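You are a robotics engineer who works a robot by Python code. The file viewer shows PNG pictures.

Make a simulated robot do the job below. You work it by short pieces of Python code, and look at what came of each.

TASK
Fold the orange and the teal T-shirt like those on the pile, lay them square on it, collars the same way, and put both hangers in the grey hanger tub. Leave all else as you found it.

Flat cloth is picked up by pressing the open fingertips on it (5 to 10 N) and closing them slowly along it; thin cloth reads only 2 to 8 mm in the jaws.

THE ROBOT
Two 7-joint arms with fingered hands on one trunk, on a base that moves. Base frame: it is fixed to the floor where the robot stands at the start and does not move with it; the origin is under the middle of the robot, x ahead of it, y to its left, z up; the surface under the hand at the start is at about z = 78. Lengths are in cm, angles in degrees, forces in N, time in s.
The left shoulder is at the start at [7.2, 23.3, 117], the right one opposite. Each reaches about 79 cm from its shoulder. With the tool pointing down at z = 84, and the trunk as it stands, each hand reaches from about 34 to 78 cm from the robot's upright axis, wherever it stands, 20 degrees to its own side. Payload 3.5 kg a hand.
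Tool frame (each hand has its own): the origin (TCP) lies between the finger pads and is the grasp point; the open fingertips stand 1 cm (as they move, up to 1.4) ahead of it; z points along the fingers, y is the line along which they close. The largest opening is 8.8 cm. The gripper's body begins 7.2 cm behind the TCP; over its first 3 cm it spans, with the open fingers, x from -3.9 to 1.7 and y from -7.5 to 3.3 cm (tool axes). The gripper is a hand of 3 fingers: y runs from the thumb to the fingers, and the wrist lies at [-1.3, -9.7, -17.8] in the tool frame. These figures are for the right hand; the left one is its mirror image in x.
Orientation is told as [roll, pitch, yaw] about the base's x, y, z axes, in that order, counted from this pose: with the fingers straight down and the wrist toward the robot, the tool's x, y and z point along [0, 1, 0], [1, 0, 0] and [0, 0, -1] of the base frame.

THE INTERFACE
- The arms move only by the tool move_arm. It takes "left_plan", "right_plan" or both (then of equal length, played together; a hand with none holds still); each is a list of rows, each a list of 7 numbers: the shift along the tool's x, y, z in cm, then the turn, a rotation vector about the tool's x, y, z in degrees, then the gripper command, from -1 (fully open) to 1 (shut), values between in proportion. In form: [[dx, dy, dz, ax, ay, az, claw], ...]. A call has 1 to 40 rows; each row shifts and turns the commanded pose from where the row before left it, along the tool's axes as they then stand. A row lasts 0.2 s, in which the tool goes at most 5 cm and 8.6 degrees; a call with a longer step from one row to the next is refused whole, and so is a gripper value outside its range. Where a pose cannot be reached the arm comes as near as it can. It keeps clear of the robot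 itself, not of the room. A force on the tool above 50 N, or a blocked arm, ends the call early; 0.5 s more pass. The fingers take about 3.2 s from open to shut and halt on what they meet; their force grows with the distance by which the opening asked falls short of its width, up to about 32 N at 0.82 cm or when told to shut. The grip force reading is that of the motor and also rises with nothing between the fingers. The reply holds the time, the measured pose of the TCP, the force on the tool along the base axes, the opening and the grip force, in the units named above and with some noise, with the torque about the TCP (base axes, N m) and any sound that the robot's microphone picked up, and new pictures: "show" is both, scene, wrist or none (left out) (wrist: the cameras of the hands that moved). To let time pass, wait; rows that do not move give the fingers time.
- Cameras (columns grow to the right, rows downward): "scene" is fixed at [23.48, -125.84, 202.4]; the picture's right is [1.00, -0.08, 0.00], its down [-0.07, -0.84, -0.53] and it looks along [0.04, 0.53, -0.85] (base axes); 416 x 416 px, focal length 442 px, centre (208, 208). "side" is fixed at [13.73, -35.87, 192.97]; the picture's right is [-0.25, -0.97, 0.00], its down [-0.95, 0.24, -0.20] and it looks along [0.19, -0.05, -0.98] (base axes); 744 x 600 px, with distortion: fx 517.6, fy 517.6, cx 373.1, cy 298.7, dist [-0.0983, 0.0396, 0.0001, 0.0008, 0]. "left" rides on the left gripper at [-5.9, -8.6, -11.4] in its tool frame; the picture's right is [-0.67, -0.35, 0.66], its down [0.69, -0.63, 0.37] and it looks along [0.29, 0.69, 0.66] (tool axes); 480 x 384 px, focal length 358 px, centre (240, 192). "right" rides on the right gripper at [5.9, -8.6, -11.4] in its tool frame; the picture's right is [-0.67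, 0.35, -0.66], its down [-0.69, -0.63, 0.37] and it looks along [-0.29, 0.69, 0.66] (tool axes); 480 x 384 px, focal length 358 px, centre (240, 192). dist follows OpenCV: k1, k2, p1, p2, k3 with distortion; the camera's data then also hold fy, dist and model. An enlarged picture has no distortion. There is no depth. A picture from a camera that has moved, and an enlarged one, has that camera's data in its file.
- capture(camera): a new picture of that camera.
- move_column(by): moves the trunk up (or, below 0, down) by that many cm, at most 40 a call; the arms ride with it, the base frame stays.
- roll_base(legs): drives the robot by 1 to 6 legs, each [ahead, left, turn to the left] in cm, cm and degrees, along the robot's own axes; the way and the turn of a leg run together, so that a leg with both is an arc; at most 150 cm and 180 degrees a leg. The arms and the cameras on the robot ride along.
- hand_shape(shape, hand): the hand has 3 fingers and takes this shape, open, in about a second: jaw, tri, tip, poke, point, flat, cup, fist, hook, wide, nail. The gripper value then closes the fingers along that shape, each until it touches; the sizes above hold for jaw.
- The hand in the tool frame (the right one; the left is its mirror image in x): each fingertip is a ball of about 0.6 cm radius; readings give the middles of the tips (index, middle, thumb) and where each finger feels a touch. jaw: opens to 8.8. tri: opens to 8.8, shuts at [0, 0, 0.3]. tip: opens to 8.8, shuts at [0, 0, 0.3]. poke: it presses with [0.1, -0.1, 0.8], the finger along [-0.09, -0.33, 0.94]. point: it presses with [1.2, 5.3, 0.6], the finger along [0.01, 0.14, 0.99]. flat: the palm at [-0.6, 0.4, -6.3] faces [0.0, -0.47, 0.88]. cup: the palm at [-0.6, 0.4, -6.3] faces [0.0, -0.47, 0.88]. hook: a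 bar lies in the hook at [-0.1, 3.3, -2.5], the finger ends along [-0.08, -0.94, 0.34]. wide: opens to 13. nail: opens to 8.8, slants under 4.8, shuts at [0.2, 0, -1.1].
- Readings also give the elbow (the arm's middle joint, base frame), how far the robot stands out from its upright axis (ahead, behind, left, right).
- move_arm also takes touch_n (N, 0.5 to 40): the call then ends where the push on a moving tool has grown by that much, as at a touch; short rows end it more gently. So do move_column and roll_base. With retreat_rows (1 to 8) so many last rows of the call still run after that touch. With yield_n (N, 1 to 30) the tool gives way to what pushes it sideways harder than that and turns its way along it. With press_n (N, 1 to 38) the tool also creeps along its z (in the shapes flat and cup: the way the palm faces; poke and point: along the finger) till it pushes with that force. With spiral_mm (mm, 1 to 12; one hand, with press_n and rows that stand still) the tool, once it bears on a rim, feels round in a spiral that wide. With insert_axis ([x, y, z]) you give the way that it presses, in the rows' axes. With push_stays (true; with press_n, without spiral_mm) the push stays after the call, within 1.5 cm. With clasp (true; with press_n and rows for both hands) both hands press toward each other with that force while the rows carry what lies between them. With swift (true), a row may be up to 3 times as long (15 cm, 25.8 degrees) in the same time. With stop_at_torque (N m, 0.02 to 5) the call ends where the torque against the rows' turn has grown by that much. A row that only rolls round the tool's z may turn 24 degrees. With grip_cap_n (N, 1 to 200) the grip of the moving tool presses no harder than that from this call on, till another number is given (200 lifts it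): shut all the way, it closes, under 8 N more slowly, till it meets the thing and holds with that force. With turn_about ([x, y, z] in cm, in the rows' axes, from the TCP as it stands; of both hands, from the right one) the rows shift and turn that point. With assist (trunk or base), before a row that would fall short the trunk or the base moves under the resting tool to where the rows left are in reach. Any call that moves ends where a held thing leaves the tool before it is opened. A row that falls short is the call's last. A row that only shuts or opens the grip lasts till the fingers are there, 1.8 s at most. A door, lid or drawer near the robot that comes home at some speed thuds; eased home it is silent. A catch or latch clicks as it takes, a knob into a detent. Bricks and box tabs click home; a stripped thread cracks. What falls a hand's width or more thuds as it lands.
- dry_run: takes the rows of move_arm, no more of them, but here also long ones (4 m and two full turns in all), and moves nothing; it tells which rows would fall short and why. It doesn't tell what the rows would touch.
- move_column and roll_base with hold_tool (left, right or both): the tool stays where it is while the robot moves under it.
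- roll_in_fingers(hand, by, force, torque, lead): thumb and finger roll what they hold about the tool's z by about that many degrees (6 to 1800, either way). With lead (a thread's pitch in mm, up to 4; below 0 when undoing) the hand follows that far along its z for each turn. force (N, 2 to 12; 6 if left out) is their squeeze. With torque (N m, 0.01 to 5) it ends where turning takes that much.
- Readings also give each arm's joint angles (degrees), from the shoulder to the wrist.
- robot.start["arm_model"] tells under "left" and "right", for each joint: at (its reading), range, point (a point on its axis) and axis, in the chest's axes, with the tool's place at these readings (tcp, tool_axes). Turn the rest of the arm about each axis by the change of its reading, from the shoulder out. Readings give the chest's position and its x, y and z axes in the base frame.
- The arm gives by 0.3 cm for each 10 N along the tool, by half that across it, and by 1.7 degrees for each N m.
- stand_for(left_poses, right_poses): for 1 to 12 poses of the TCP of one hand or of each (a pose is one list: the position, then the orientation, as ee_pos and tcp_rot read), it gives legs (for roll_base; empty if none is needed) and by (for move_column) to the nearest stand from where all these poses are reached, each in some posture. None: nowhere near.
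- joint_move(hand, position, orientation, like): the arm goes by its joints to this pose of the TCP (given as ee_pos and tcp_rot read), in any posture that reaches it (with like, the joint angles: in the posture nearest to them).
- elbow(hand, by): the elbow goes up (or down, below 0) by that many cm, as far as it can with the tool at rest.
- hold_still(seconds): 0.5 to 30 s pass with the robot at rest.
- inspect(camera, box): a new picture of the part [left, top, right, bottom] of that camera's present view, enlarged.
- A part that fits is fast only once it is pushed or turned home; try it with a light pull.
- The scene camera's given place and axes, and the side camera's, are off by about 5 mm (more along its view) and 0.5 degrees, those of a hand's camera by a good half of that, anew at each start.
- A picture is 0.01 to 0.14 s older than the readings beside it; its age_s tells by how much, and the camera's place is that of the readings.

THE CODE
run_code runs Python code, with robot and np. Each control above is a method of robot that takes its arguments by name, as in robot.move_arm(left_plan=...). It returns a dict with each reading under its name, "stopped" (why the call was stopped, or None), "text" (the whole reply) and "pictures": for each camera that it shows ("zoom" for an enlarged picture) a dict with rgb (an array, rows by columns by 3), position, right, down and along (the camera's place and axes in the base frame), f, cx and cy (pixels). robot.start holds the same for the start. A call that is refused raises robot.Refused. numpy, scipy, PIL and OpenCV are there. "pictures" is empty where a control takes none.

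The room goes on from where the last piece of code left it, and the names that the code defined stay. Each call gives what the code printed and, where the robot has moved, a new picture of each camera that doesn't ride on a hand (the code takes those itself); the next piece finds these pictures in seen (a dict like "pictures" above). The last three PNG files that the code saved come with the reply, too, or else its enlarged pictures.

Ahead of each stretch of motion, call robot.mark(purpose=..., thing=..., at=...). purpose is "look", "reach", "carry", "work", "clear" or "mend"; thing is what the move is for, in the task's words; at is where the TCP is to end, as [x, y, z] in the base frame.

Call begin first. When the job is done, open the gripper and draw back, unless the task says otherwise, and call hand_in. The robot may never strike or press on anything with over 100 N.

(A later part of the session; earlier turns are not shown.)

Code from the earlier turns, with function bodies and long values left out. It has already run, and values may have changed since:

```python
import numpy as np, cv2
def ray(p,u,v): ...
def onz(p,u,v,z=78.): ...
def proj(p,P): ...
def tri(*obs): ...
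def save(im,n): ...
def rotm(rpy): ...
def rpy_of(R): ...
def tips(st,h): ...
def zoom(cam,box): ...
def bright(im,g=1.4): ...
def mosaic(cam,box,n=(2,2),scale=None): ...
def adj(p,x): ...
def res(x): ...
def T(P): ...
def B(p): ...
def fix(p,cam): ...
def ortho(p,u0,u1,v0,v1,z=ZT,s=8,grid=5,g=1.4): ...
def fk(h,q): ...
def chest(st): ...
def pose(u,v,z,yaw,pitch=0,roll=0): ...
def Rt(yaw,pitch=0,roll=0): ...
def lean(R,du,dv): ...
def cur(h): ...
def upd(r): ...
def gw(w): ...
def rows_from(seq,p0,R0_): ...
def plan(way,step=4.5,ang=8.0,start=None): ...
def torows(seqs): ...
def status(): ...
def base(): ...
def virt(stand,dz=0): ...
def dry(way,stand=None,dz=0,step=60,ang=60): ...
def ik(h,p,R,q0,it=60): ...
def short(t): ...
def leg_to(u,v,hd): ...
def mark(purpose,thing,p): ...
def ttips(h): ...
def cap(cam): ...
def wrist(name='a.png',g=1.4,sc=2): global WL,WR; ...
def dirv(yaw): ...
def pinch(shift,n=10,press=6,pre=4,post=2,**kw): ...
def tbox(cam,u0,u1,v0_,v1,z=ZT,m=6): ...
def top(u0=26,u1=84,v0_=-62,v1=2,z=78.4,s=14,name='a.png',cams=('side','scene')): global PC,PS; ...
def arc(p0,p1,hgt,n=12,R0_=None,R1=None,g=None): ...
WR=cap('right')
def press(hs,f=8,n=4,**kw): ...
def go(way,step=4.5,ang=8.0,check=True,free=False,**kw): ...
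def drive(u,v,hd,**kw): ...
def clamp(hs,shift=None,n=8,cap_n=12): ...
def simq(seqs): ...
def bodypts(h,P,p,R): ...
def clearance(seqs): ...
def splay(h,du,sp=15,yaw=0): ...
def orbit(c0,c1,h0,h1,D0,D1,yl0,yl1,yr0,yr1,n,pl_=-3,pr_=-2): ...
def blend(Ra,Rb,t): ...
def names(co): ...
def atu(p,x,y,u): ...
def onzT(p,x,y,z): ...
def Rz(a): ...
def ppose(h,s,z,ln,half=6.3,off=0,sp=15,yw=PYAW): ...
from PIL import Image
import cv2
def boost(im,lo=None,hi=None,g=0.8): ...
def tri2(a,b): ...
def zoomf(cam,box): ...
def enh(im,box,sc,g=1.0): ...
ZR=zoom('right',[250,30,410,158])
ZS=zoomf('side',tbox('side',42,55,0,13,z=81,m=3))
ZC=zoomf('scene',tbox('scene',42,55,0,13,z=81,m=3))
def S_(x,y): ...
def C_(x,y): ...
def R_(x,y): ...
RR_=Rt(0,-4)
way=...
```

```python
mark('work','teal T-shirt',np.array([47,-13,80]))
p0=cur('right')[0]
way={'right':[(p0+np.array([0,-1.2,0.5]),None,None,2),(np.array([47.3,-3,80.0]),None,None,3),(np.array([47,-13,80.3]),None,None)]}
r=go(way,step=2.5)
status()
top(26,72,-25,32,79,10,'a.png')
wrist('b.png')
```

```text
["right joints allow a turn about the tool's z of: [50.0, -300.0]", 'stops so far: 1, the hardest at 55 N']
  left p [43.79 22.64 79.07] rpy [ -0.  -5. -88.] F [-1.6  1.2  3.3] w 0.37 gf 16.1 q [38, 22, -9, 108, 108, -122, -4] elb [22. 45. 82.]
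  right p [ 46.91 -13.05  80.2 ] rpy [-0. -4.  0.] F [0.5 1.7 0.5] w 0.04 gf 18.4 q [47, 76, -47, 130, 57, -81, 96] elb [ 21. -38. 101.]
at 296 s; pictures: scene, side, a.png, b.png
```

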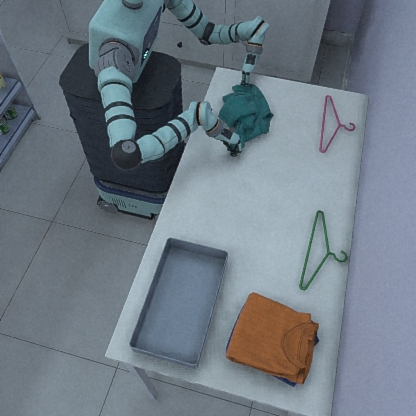

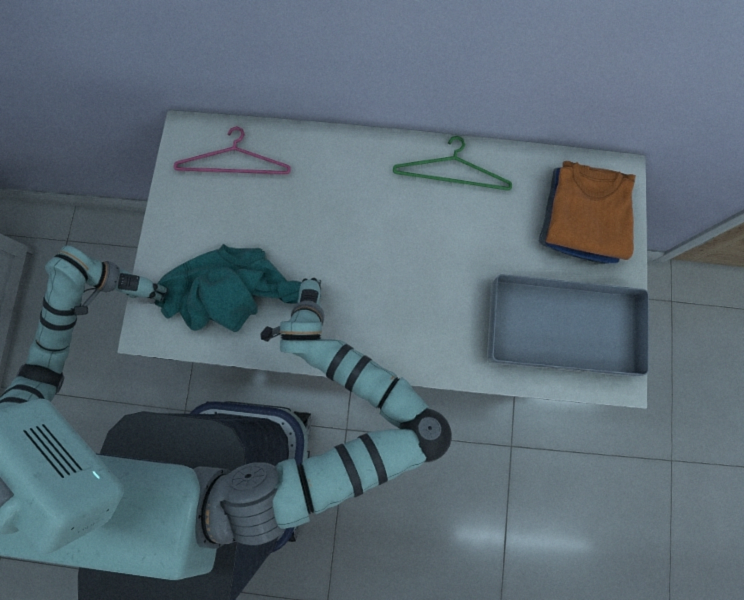

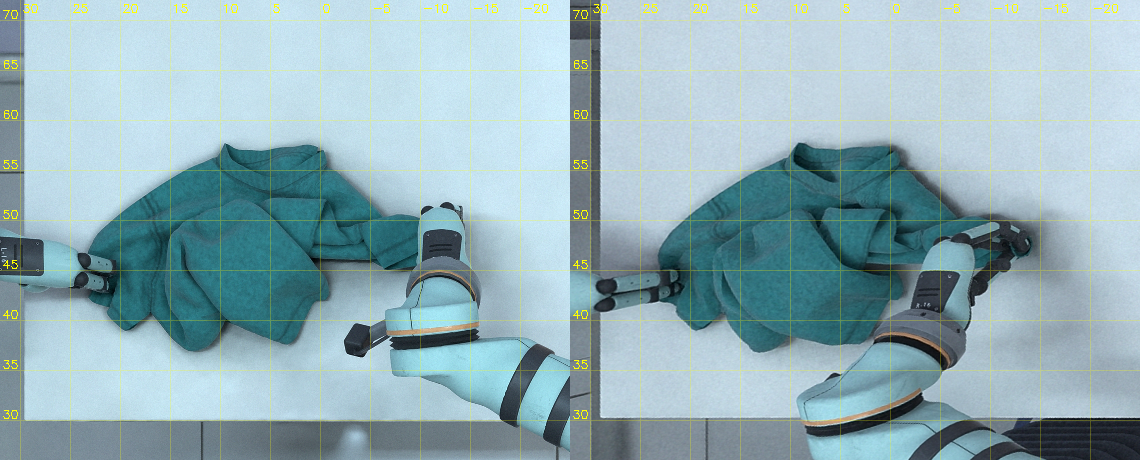

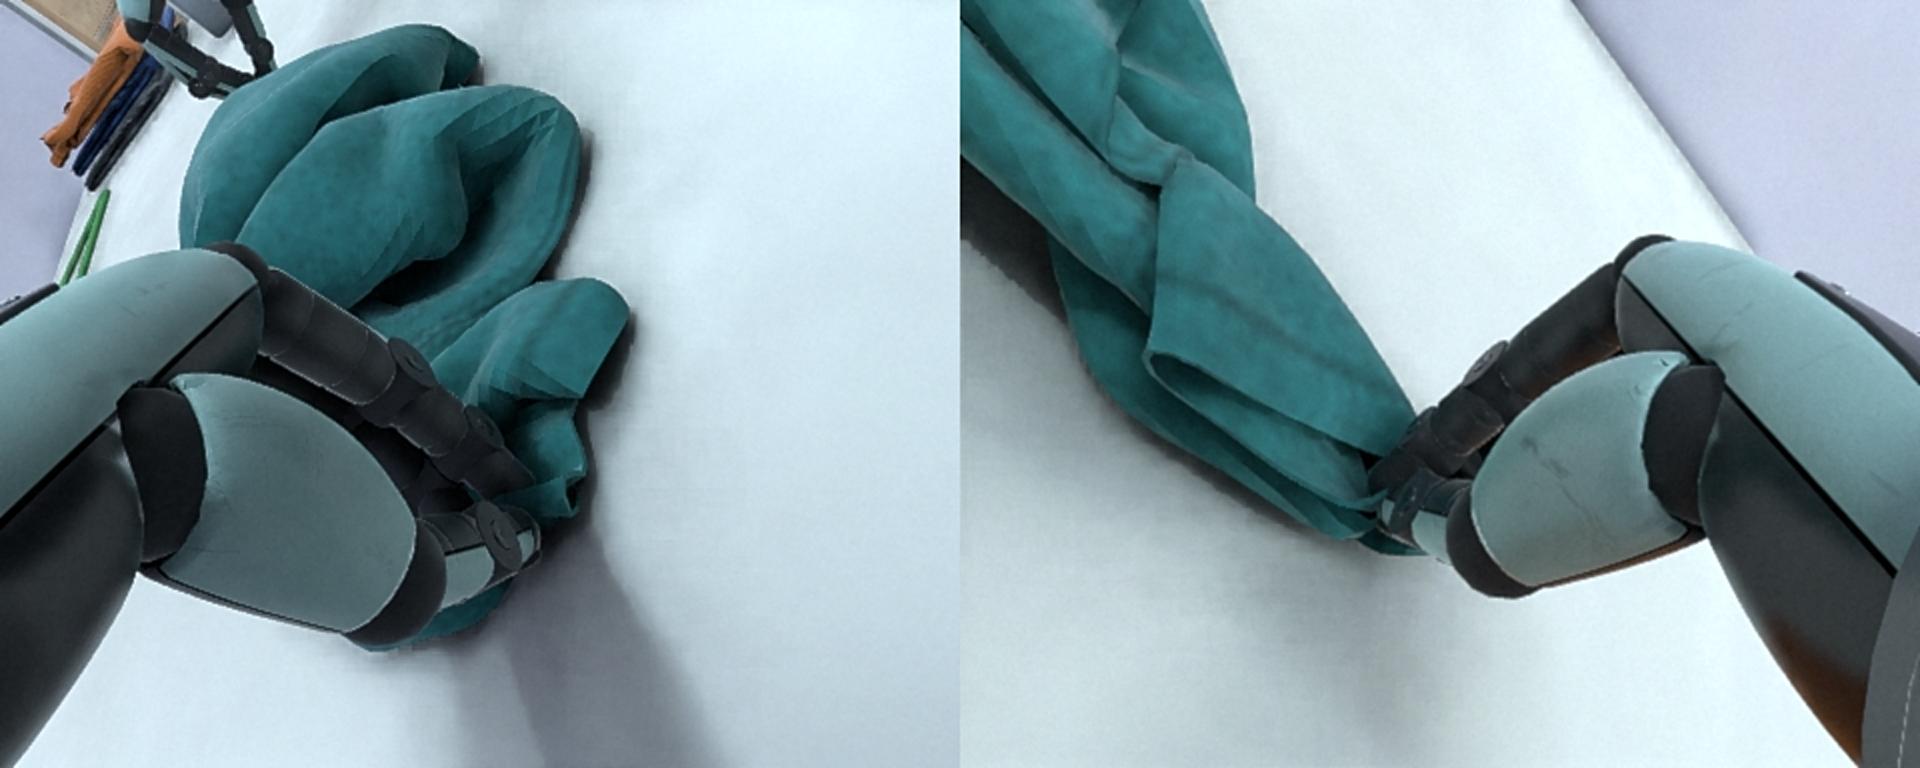

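```python
top(38,62,-14,26,78.7,22,'a.png',cams=('side',))
top(38,62,-14,26,78.7,22,'b.png',cams=('scene',))
```

```text
at 297 s; pictures: a.png, b.png
```

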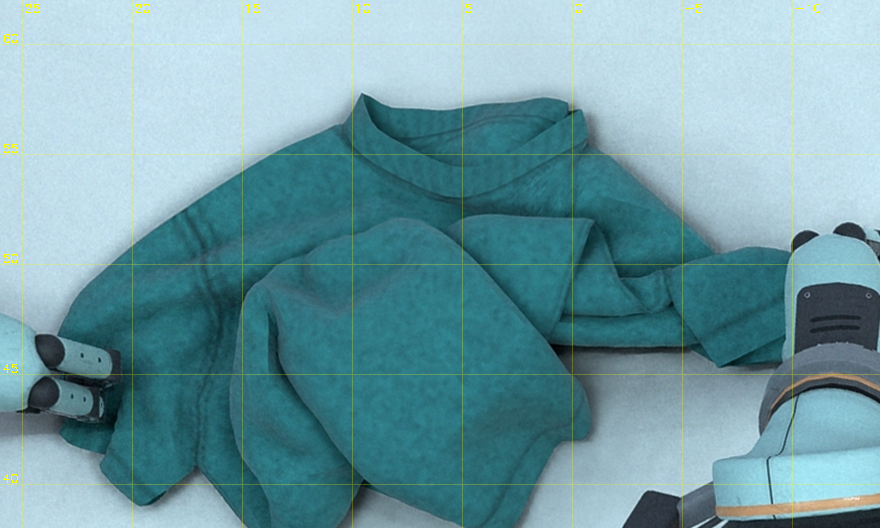

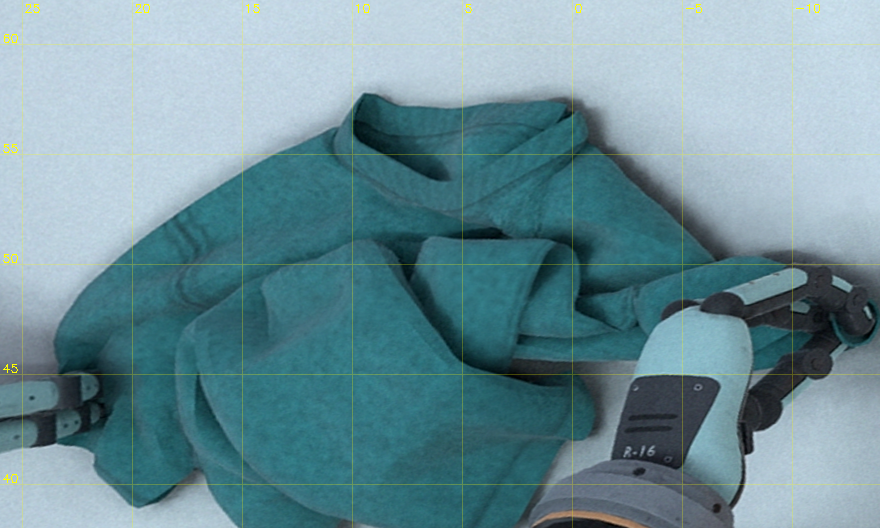

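```python
def Rs(h,yaw,pitch=0,sp=0):
    # yaw about z, with the tool tilted inward by sp
    return Rz(yaw)@splay(h,-pitch,sp)
print(np.round(Rs('left',18,0,6),2))
eL=np.array([52.7,17.0]); eR=np.array([52.0,-4.85])
yl,yr=20,-24
def tp(e,yaw,z,d=-0.4): return np.array([e[0]+d*np.cos(np.radians(yaw)),e[1]+d*np.sin(np.radians(yaw)),z])
mark('reach','teal T-shirt',np.array([52,6,79.3]))
pl,pr=cur('left')[0],cur('right')[0]
RL_,RR_=Rs('left',yl,0,5),Rs('right',yr,0,5)
way={'left':[(pl+[0,0.4,0.3],None,gw(2.2),4),(pl+[0.3,1.2,5],Rt(-75,-4),gw(2.6),3),(tp(eL,yl,84),RL_,gw(2.6),12),(tp(eL,yl,80.5),RL_,gw(2.6),2),(tp(eL,yl,79.4),RL_,gw(2.6),2)],
     'right':[(pr+[0,-0.3,-0.3],None,gw(2.2),4),(pr+[0,-2,4.5],Rt(-3,-4),gw(2.6),3),(tp(eR,yr,84.5),RR_,gw(2.6),12),(tp(eR,yr,80.5),RR_,gw(2.6),2),(tp(eR,yr,79.4),RR_,gw(2.6),2)]}
print(clearance(plan(way,3.5)))
print(short(dry(way,step=3.5,ang=8)))
```

```text
[[-0.31  0.95  0.03]
 [ 0.95  0.31 -0.1 ]
 [-0.1   0.   -0.99]]
arm gap min 1.7 at row 21/23; lowest link z 76.4; ik err 0.01 0.01 end q [  46.    2.  -24.  102.   34. -129.   99.] [  63.   53.  -57.  115.   68. -112.  131.]
1.6618454278347432
every row is in reach
at 297 s; pictures: scene, side
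```

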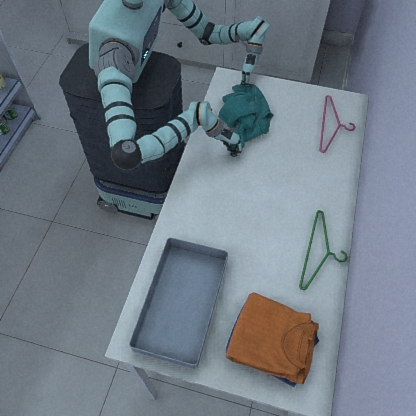

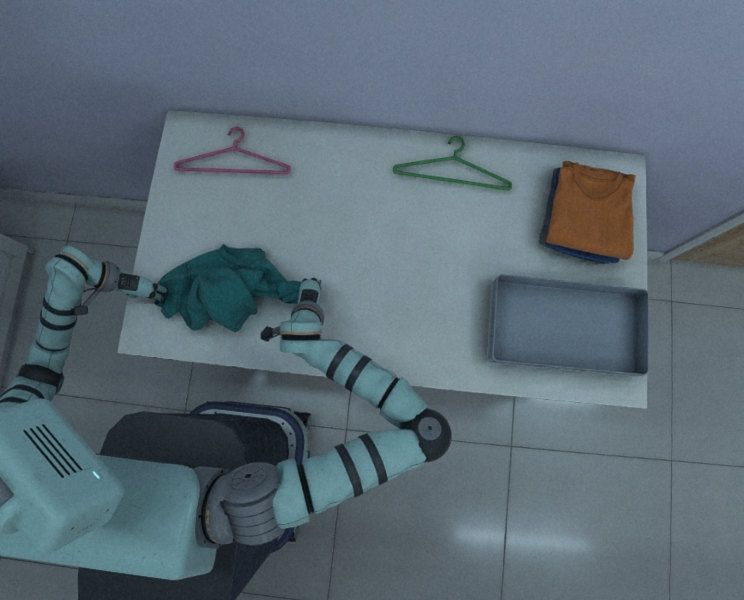

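```python
RL_,RR_=Rs('left',yl,0,8),Rs('right',yr,0,8)
way={'left':[(pl+[0,0.4,0.3],None,gw(2.2),4),(pl+[1.0,1.2,6],Rt(-65,-4),gw(2.6),4)],
     'right':[(pr+[0,-0.3,-0.3],None,gw(2.2),4),(pr+[0.5,-1.5,5.5],Rt(-5,-4),gw(2.6),4)]}
r=go(way,step=3.5)
r=robot.elbow(hand='left',by=14); upd(r); print(r['stopped'])
status()
way={'left':[(tp(eL,yl,84.5),RL_,gw(2.6))],'right':[(tp(eR,yr,84.5),RR_,gw(2.6))]}
print(clearance(plan(way,3.5)))
r=go(way,step=3.5)
status()
wrist('b.png')
top(38,62,-14,26,78.7,14,'a.png')
```

```text
["left joints allow a turn about the tool's z of: [120.0, -90.0]", "right joints allow a turn about the tool's z of: [40.0, -170.0]", 'stops so far: 1, the hardest at 55 N']
None
  left p [44.84 23.83 84.96] rpy [ -0.  -4. -65.] F [-0.4 -0.6  1.2] w 2.44 gf 0.0 q [56, 62, -40, 120, 97, -70, 16] elb [26. 58. 98.]
  right p [ 47.39 -14.45  85.67] rpy [-0. -4. -5.] F [-0.9  0.6 -0.1] w 2.59 gf 0.1 q [53, 81, -44, 132, 69, -89, 101] elb [ 21. -39. 104.]
arm gap min 2.8 at row 11/11; lowest link z 89.0; ik err 0.00 0.00 end q [  72.   33.  -54.  108.   75. -126.  138.] [  66.   56.  -52.  119.   76. -114.  133.]
2.8262707169315604
   ["left joints allow a turn about the tool's z of: [210.0, -20.0]", "right joints allow a turn about the tool's z of: [20.0, -190.0]", 'stops so far: 1, the hardest at 55 N']
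  left p [52.31 16.87 84.6 ] rpy [-8. -0. 20.] F [-1.3  0.1  2. ] w 2.44 gf 0.1 q [72, 34, -53, 109, 76, -128, 139] elb [34. 44. 96.]
  right p [51.7  -4.68 84.56] rpy [  8.   0. -24.] F [-0.2  0.2  1. ] w 2.59 gf 0.1 q [67, 57, -52, 120, 77, -115, 134] elb [ 30. -31.  99.]
at 303 s; pictures: scene, side, b.png, a.png
```

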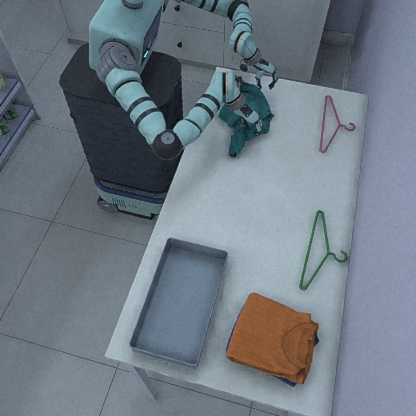

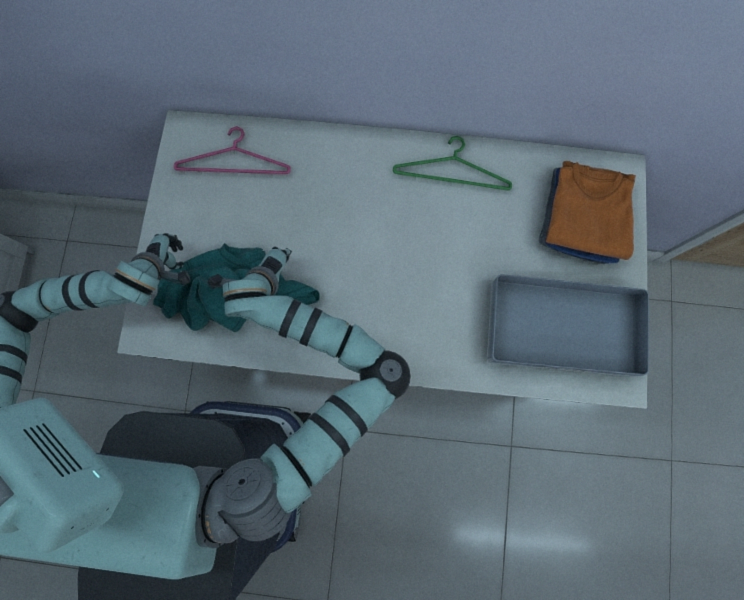

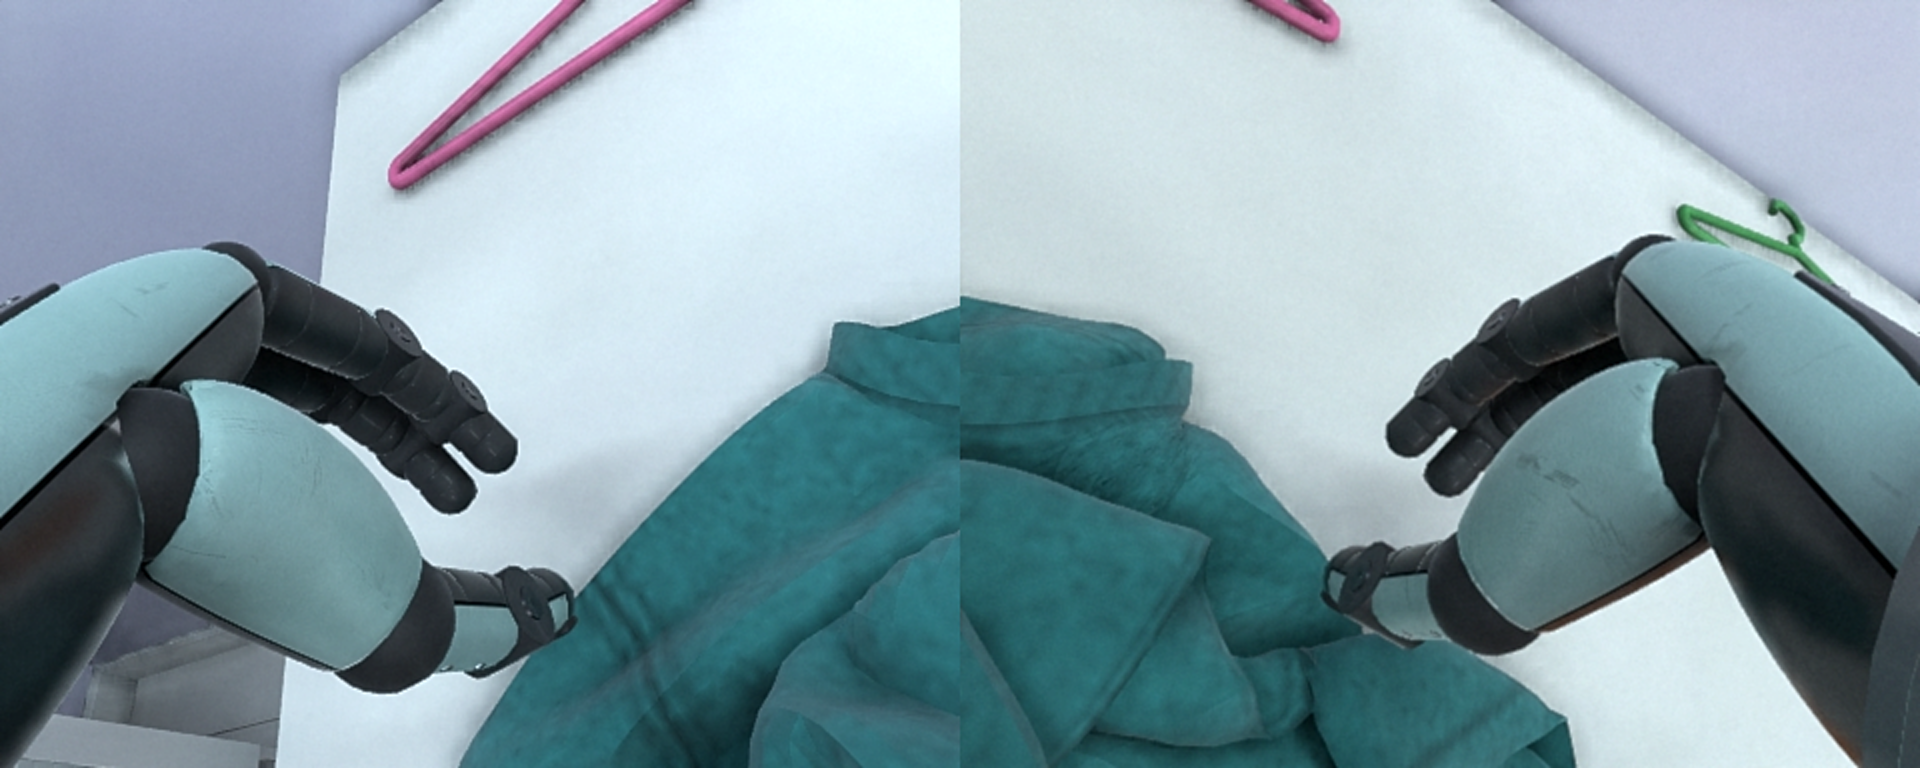

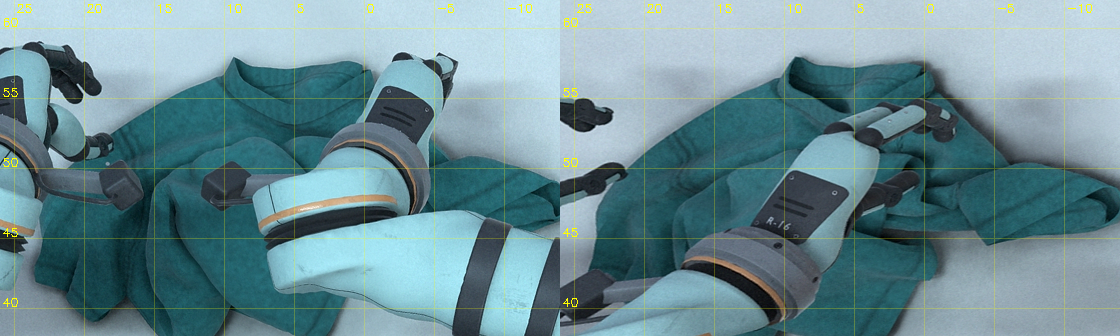

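```python
for x,y in [(585,595),(620,555),(700,460)]: print('L',np.round(onzT(WL,x/2,y/2,78.5),2))
for x,y in [(1230,440),(1280,500),(1320,555)]: print('R',np.round(onzT(WR,(x-960)/2,y/2,79.2),2))
eL=np.array([52.7,17.0]); eR=np.array([51.9,-4.9])
way={'left':[(tp(eL,yl,80.5),RL_,gw(2.7),2),(tp(eL,yl,79.35),RL_,gw(2.7),2)],'right':[(tp(eR,yr,80.5,-0.3),RR_,gw(2.7),2),(tp(eR,yr,79.35,-0.3),RR_,gw(2.7),2)]}
r=go(way,step=3)
status(); print(ttips('left'),ttips('right'))
wrist('b.png')
```

```text
L [52.55 18.11 78.5 ]
L [53.38 16.87 78.5 ]
L [55.36 14.02 78.5 ]
R [55.08 -1.98 79.2 ]
R [53.74 -3.65 79.2 ]
R [52.47 -5.   79.2 ]
   ["left joints allow a turn about the tool's z of: [320.0, -20.0]", "right joints allow a turn about the tool's z of: [20.0, -70.0]", 'stops so far: 1, the hardest at 55 N']
  left p [52.29 16.92 79.33] rpy [-8. -0. 20.] F [-0.9 -0.   2.4] w 2.63 gf 0.1 q [67, 33, -57, 106, 65, -119, 134] elb [33. 44. 93.]
  right p [51.59 -4.79 79.35] rpy [  8.   0. -24.] F [1.2 0.7 2. ] w 2.74 gf 0.0 q [61, 54, -55, 117, 66, -109, 131] elb [ 29. -30.  96.]
[[54.34 17.13 79.13]
 [53.87 18.41 78.89]
 [50.41 16.17 79.03]] [[53.55 -4.96 79.07]
 [52.97 -6.36 78.95]
 [49.74 -3.89 79.1 ]]
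at 304 s; pictures: scene, side, b.png
```

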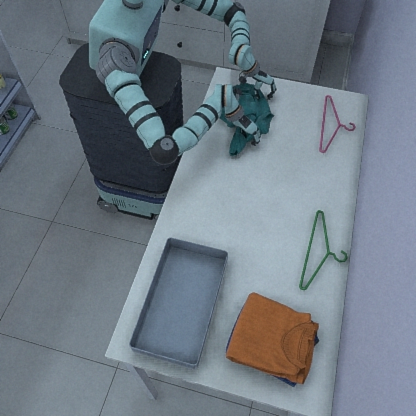

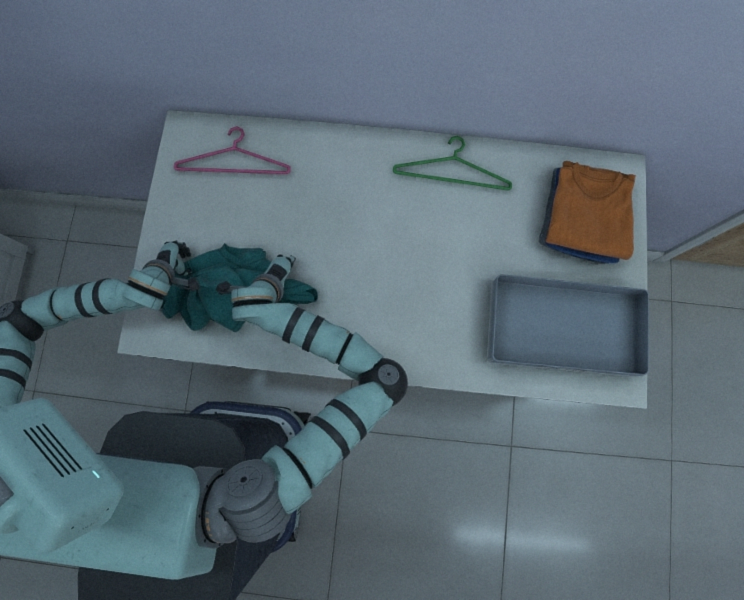

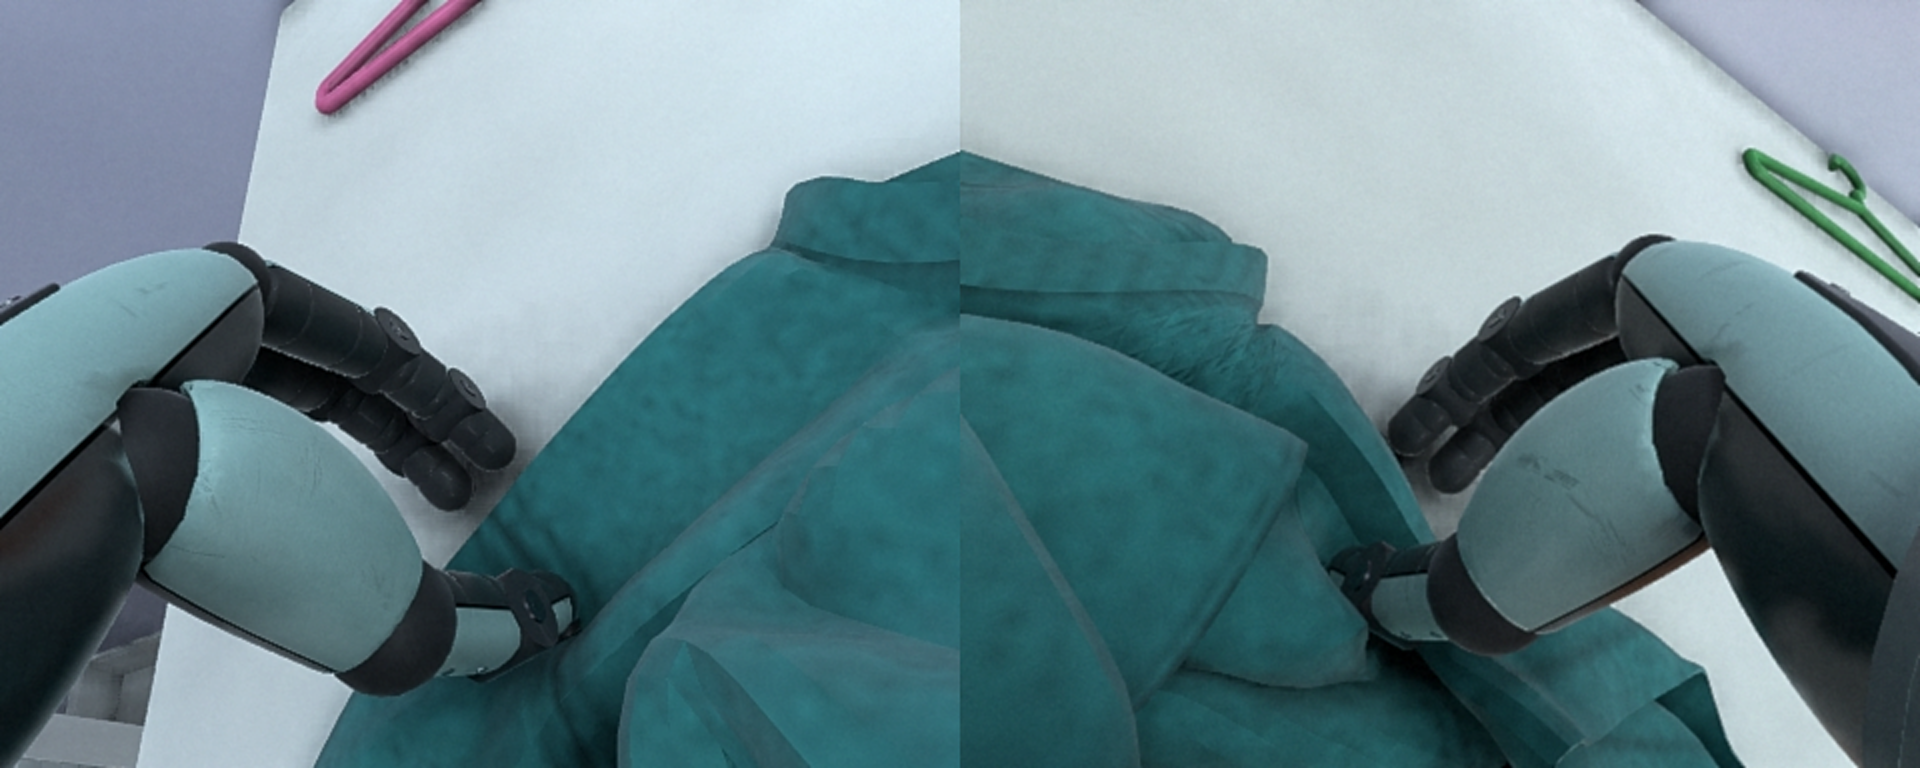

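```python
r=pinch({'left':-1.1,'right':-1.0},n=9,press=5,pre=2,grip_cap_n=18)
status(); print(ttips('left'),ttips('right'))
wrist('b.png')
```

```text
['t: 307.2', 'left_touch: [-, [1.28, 0.33, 0.82], -]', "left joints allow a turn about the tool's z of: [320.0, -20.0]", "right joints allow a turn about the tool's z of: [20.0, -70.0]", 'stops so far: 1, the hardest at 55 N'] None
  left p [51.29 16.48 78.94] rpy [-8. -0. 20.] F [0.  1.4 4.9] w 0.55 gf 17.8 q [66, 32, -58, 107, 65, -121, 136] elb [33. 44. 92.]
  right p [50.76 -4.36 79.03] rpy [  8.   0. -24.] F [0.6 0.7 5.6] w 0.67 gf 17.5 q [60, 53, -55, 118, 66, -110, 134] elb [ 29. -30.  96.]
[[52.36 16.31 78.68]
 [51.55 17.57 78.69]
 [51.21 16.33 78.92]] [[51.81 -4.16 78.79]
 [51.05 -5.51 78.78]
 [50.58 -4.13 79.01]]
at 307 s; pictures: scene, side, b.png
```

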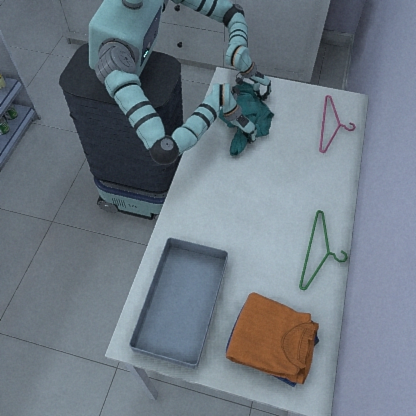

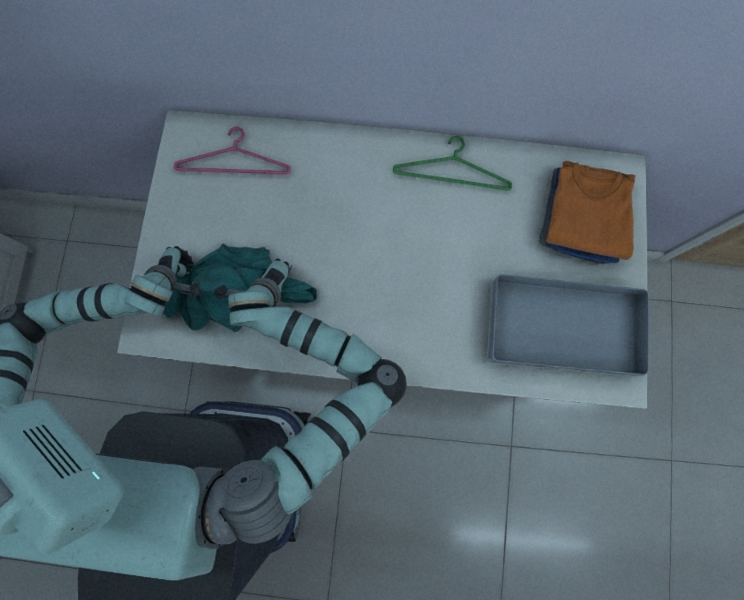

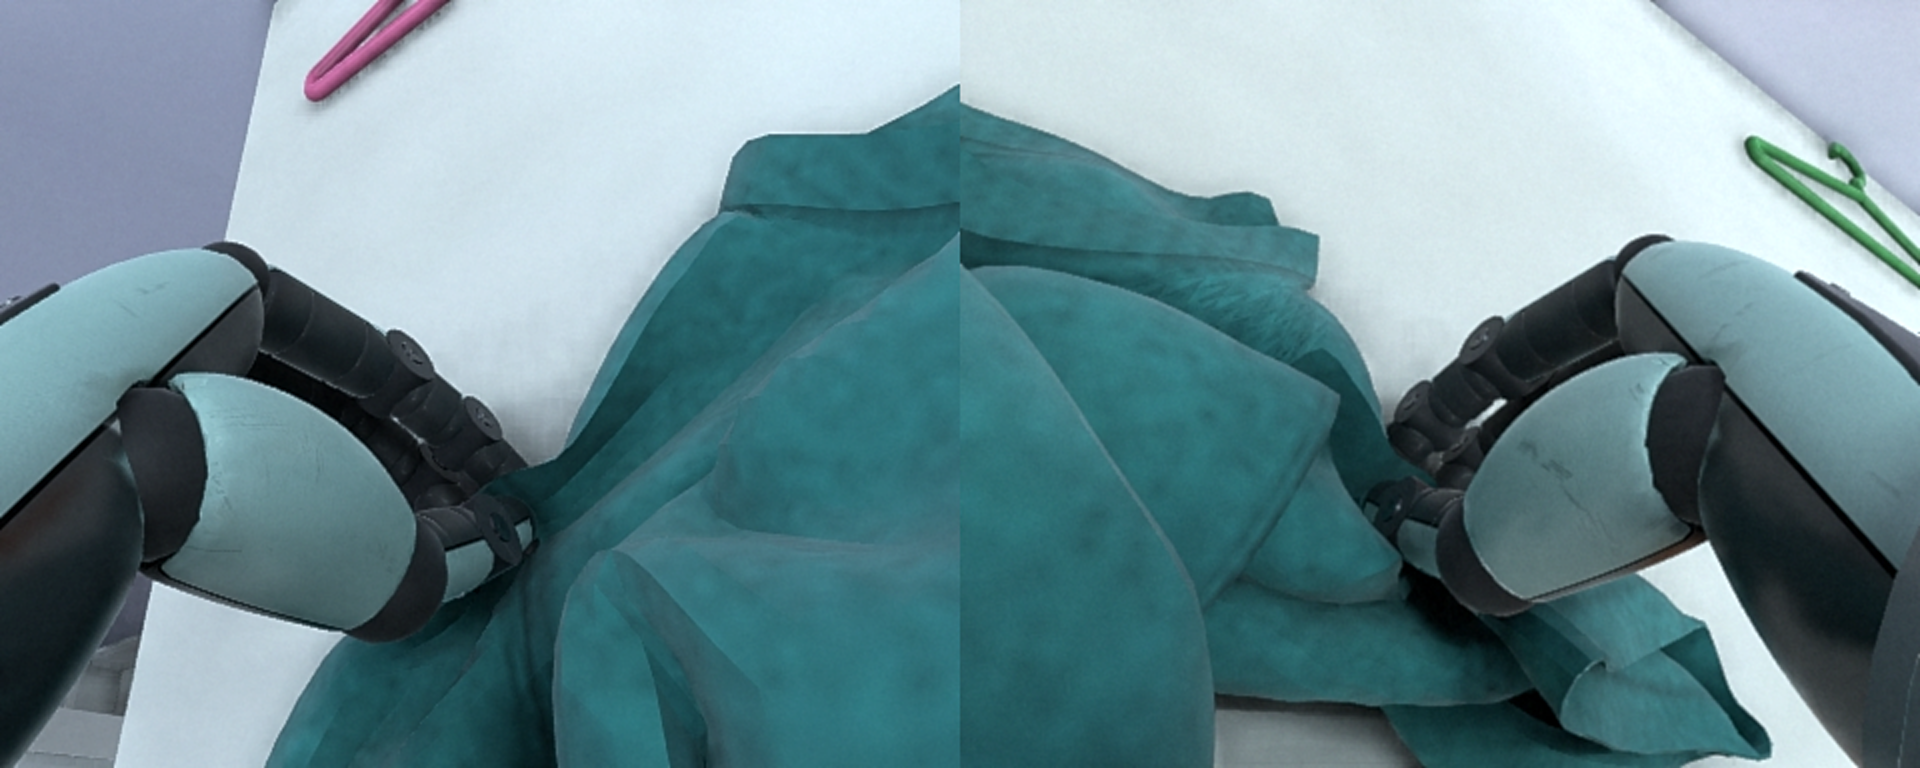

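```python
mark('work','teal T-shirt',np.array([50,6,122]))
pl,pr=cur('left')[0],cur('right')[0]
way={'left':[(pl+[0,0.1,2.0],None,None,2),(np.array([50,16.9,88.]),Rs('left',10,-5,11),None),(np.array([49,17.2,101.]),splay('left',12,15),None)],
     'right':[(pr+[0,-0.1,2.0],None,None,2),(np.array([50,-4.8,88.]),Rs('right',-10,-5,11),None),(np.array([49,-5.2,101.]),splay('right',12,15),None)]}
print(clearance(plan(way,3.0)))
r=go(way,step=3.0)
status()
wrist('b.png')
```

```text
arm gap min 2.1 at row 1/10; lowest link z 84.4; ik err 0.02 0.02 end q [  80.   45.  -39.  126.   86. -122.  122.] [ 70.  76. -33. 132.  86. -91. 103.]
2.1462467790314887
   ["left joints allow a turn about the tool's z of: [150.0, -30.0]", "right joints allow a turn about the tool's z of: [50.0, -130.0]", 'stops so far: 1, the hardest at 55 N']
  left p [ 49.13  17.2  100.87] rpy [-15. -12.   0.] F [-1.5 -1.   0.8] w 0.41 gf 8.4 q [80, 46, -39, 126, 87, -122, 124] elb [ 35.  49. 103.]
  right p [ 48.95  -5.11 100.77] rpy [ 15. -12.   0.] F [-0.5 -0.7 -0.1] w 0.33 gf 18.2 q [70, 76, -33, 133, 87, -93, 104] elb [ 25. -36. 107.]
at 310 s; pictures: scene, side, b.png
```

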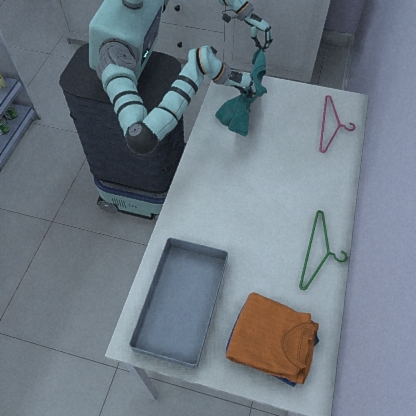

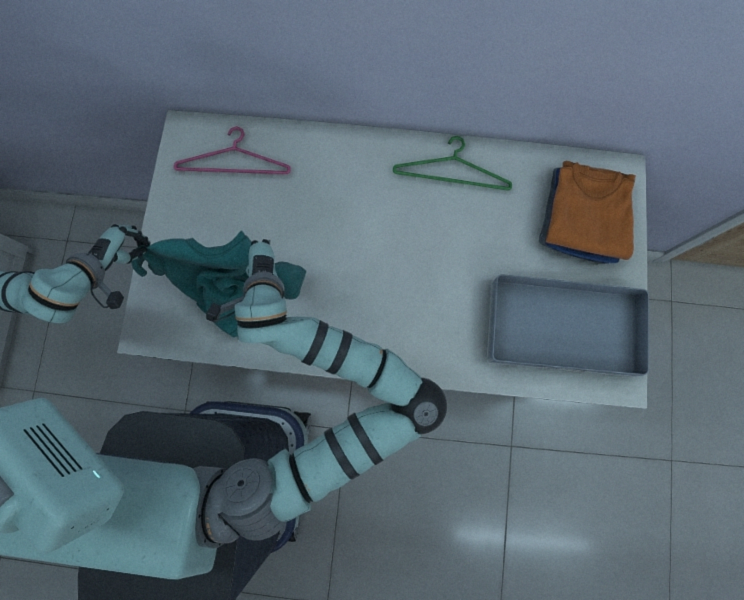

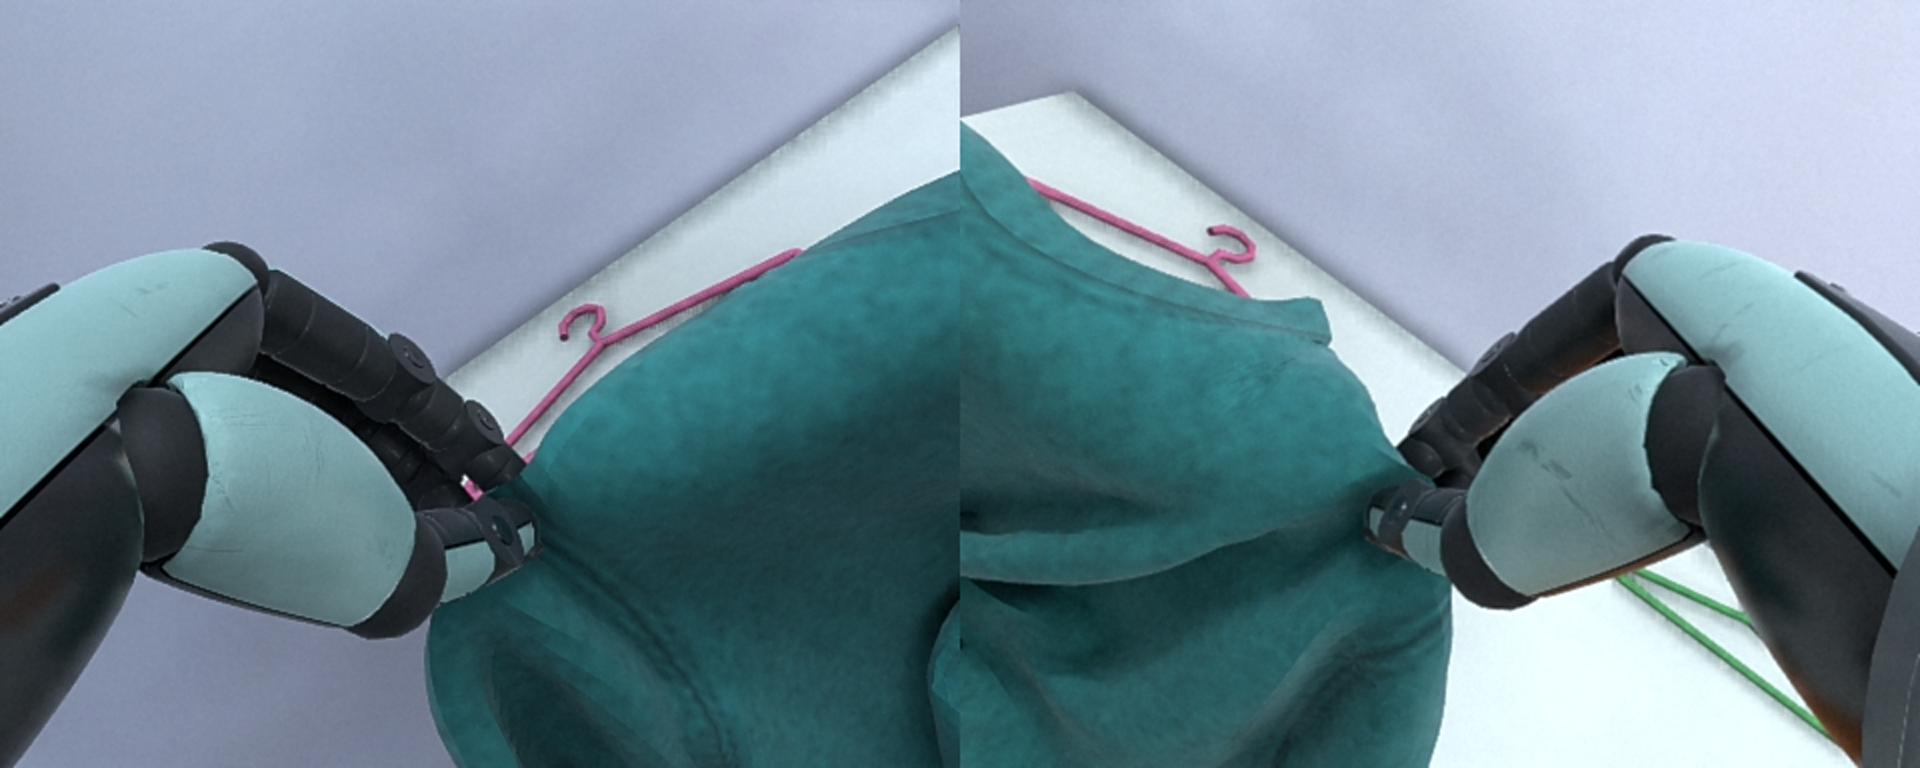

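```python
way={'left':[(np.array([49,18.0,103.]),None,1.0,3)],'right':[(np.array([49,-6.0,103.]),None,1.0,3)]}
r=go(way,step=3.0,grip_cap_n=18)
status()
r=robot.move_column(by=21); upd(r); print(r['stopped'])
status(); print([l for l in r['text'].split('\n') if 'trunk' in l or 'column' in l])
wrist('b.png')
ZC=zoomf('scene',[170,0,320,150]); ZS=zoomf('side',[60,180,340,400])
Image.fromarray(np.hstack([cv2.resize(boost(ZS['rgb'],g=0.8),(930,750)),cv2.resize(boost(ZC['rgb'],g=0.8),(750,750),interpolation=cv2.INTER_CUBIC)])).save('a.png')
```

```text
["left joints allow a turn about the tool's z of: [150.0, -30.0]", "right joints allow a turn about the tool's z of: [50.0, -120.0]", 'stops so far: 1, the hardest at 55 N']
  left p [ 48.9   17.99 102.96] rpy [-15. -12.   0.] F [-1.4 -1.3  1.2] w 0.41 gf 8.3 q [83, 48, -38, 126, 91, -123, 124] elb [ 35.  49. 104.]
  right p [ 48.99  -6.01 103.06] rpy [ 15. -12.   0.] F [ 0.2  0.5 -0.8] w 0.33 gf 17.9 q [72, 78, -31, 131, 91, -92, 101] elb [ 25. -37. 109.]
None
  left p [ 49.01  18.01 123.82] rpy [-15. -12.   0.] F [-1.5 -0.   0.3] w 0.26 gf 8.4 q [79, 50, -54, 113, 79, -96, 110] elb [ 28.  50. 131.]
  right p [ 49.09  -6.04 123.87] rpy [ 15. -12.   0.] F [-0.1  1.  -1.7] w 0.33 gf 18.0 q [68, 71, -46, 118, 83, -81, 92] elb [ 21. -35. 132.]
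['trunk travel left (down, up): [-36.6, 8.9]']
at 316 s; pictures: scene, side, b.png, a.png
```

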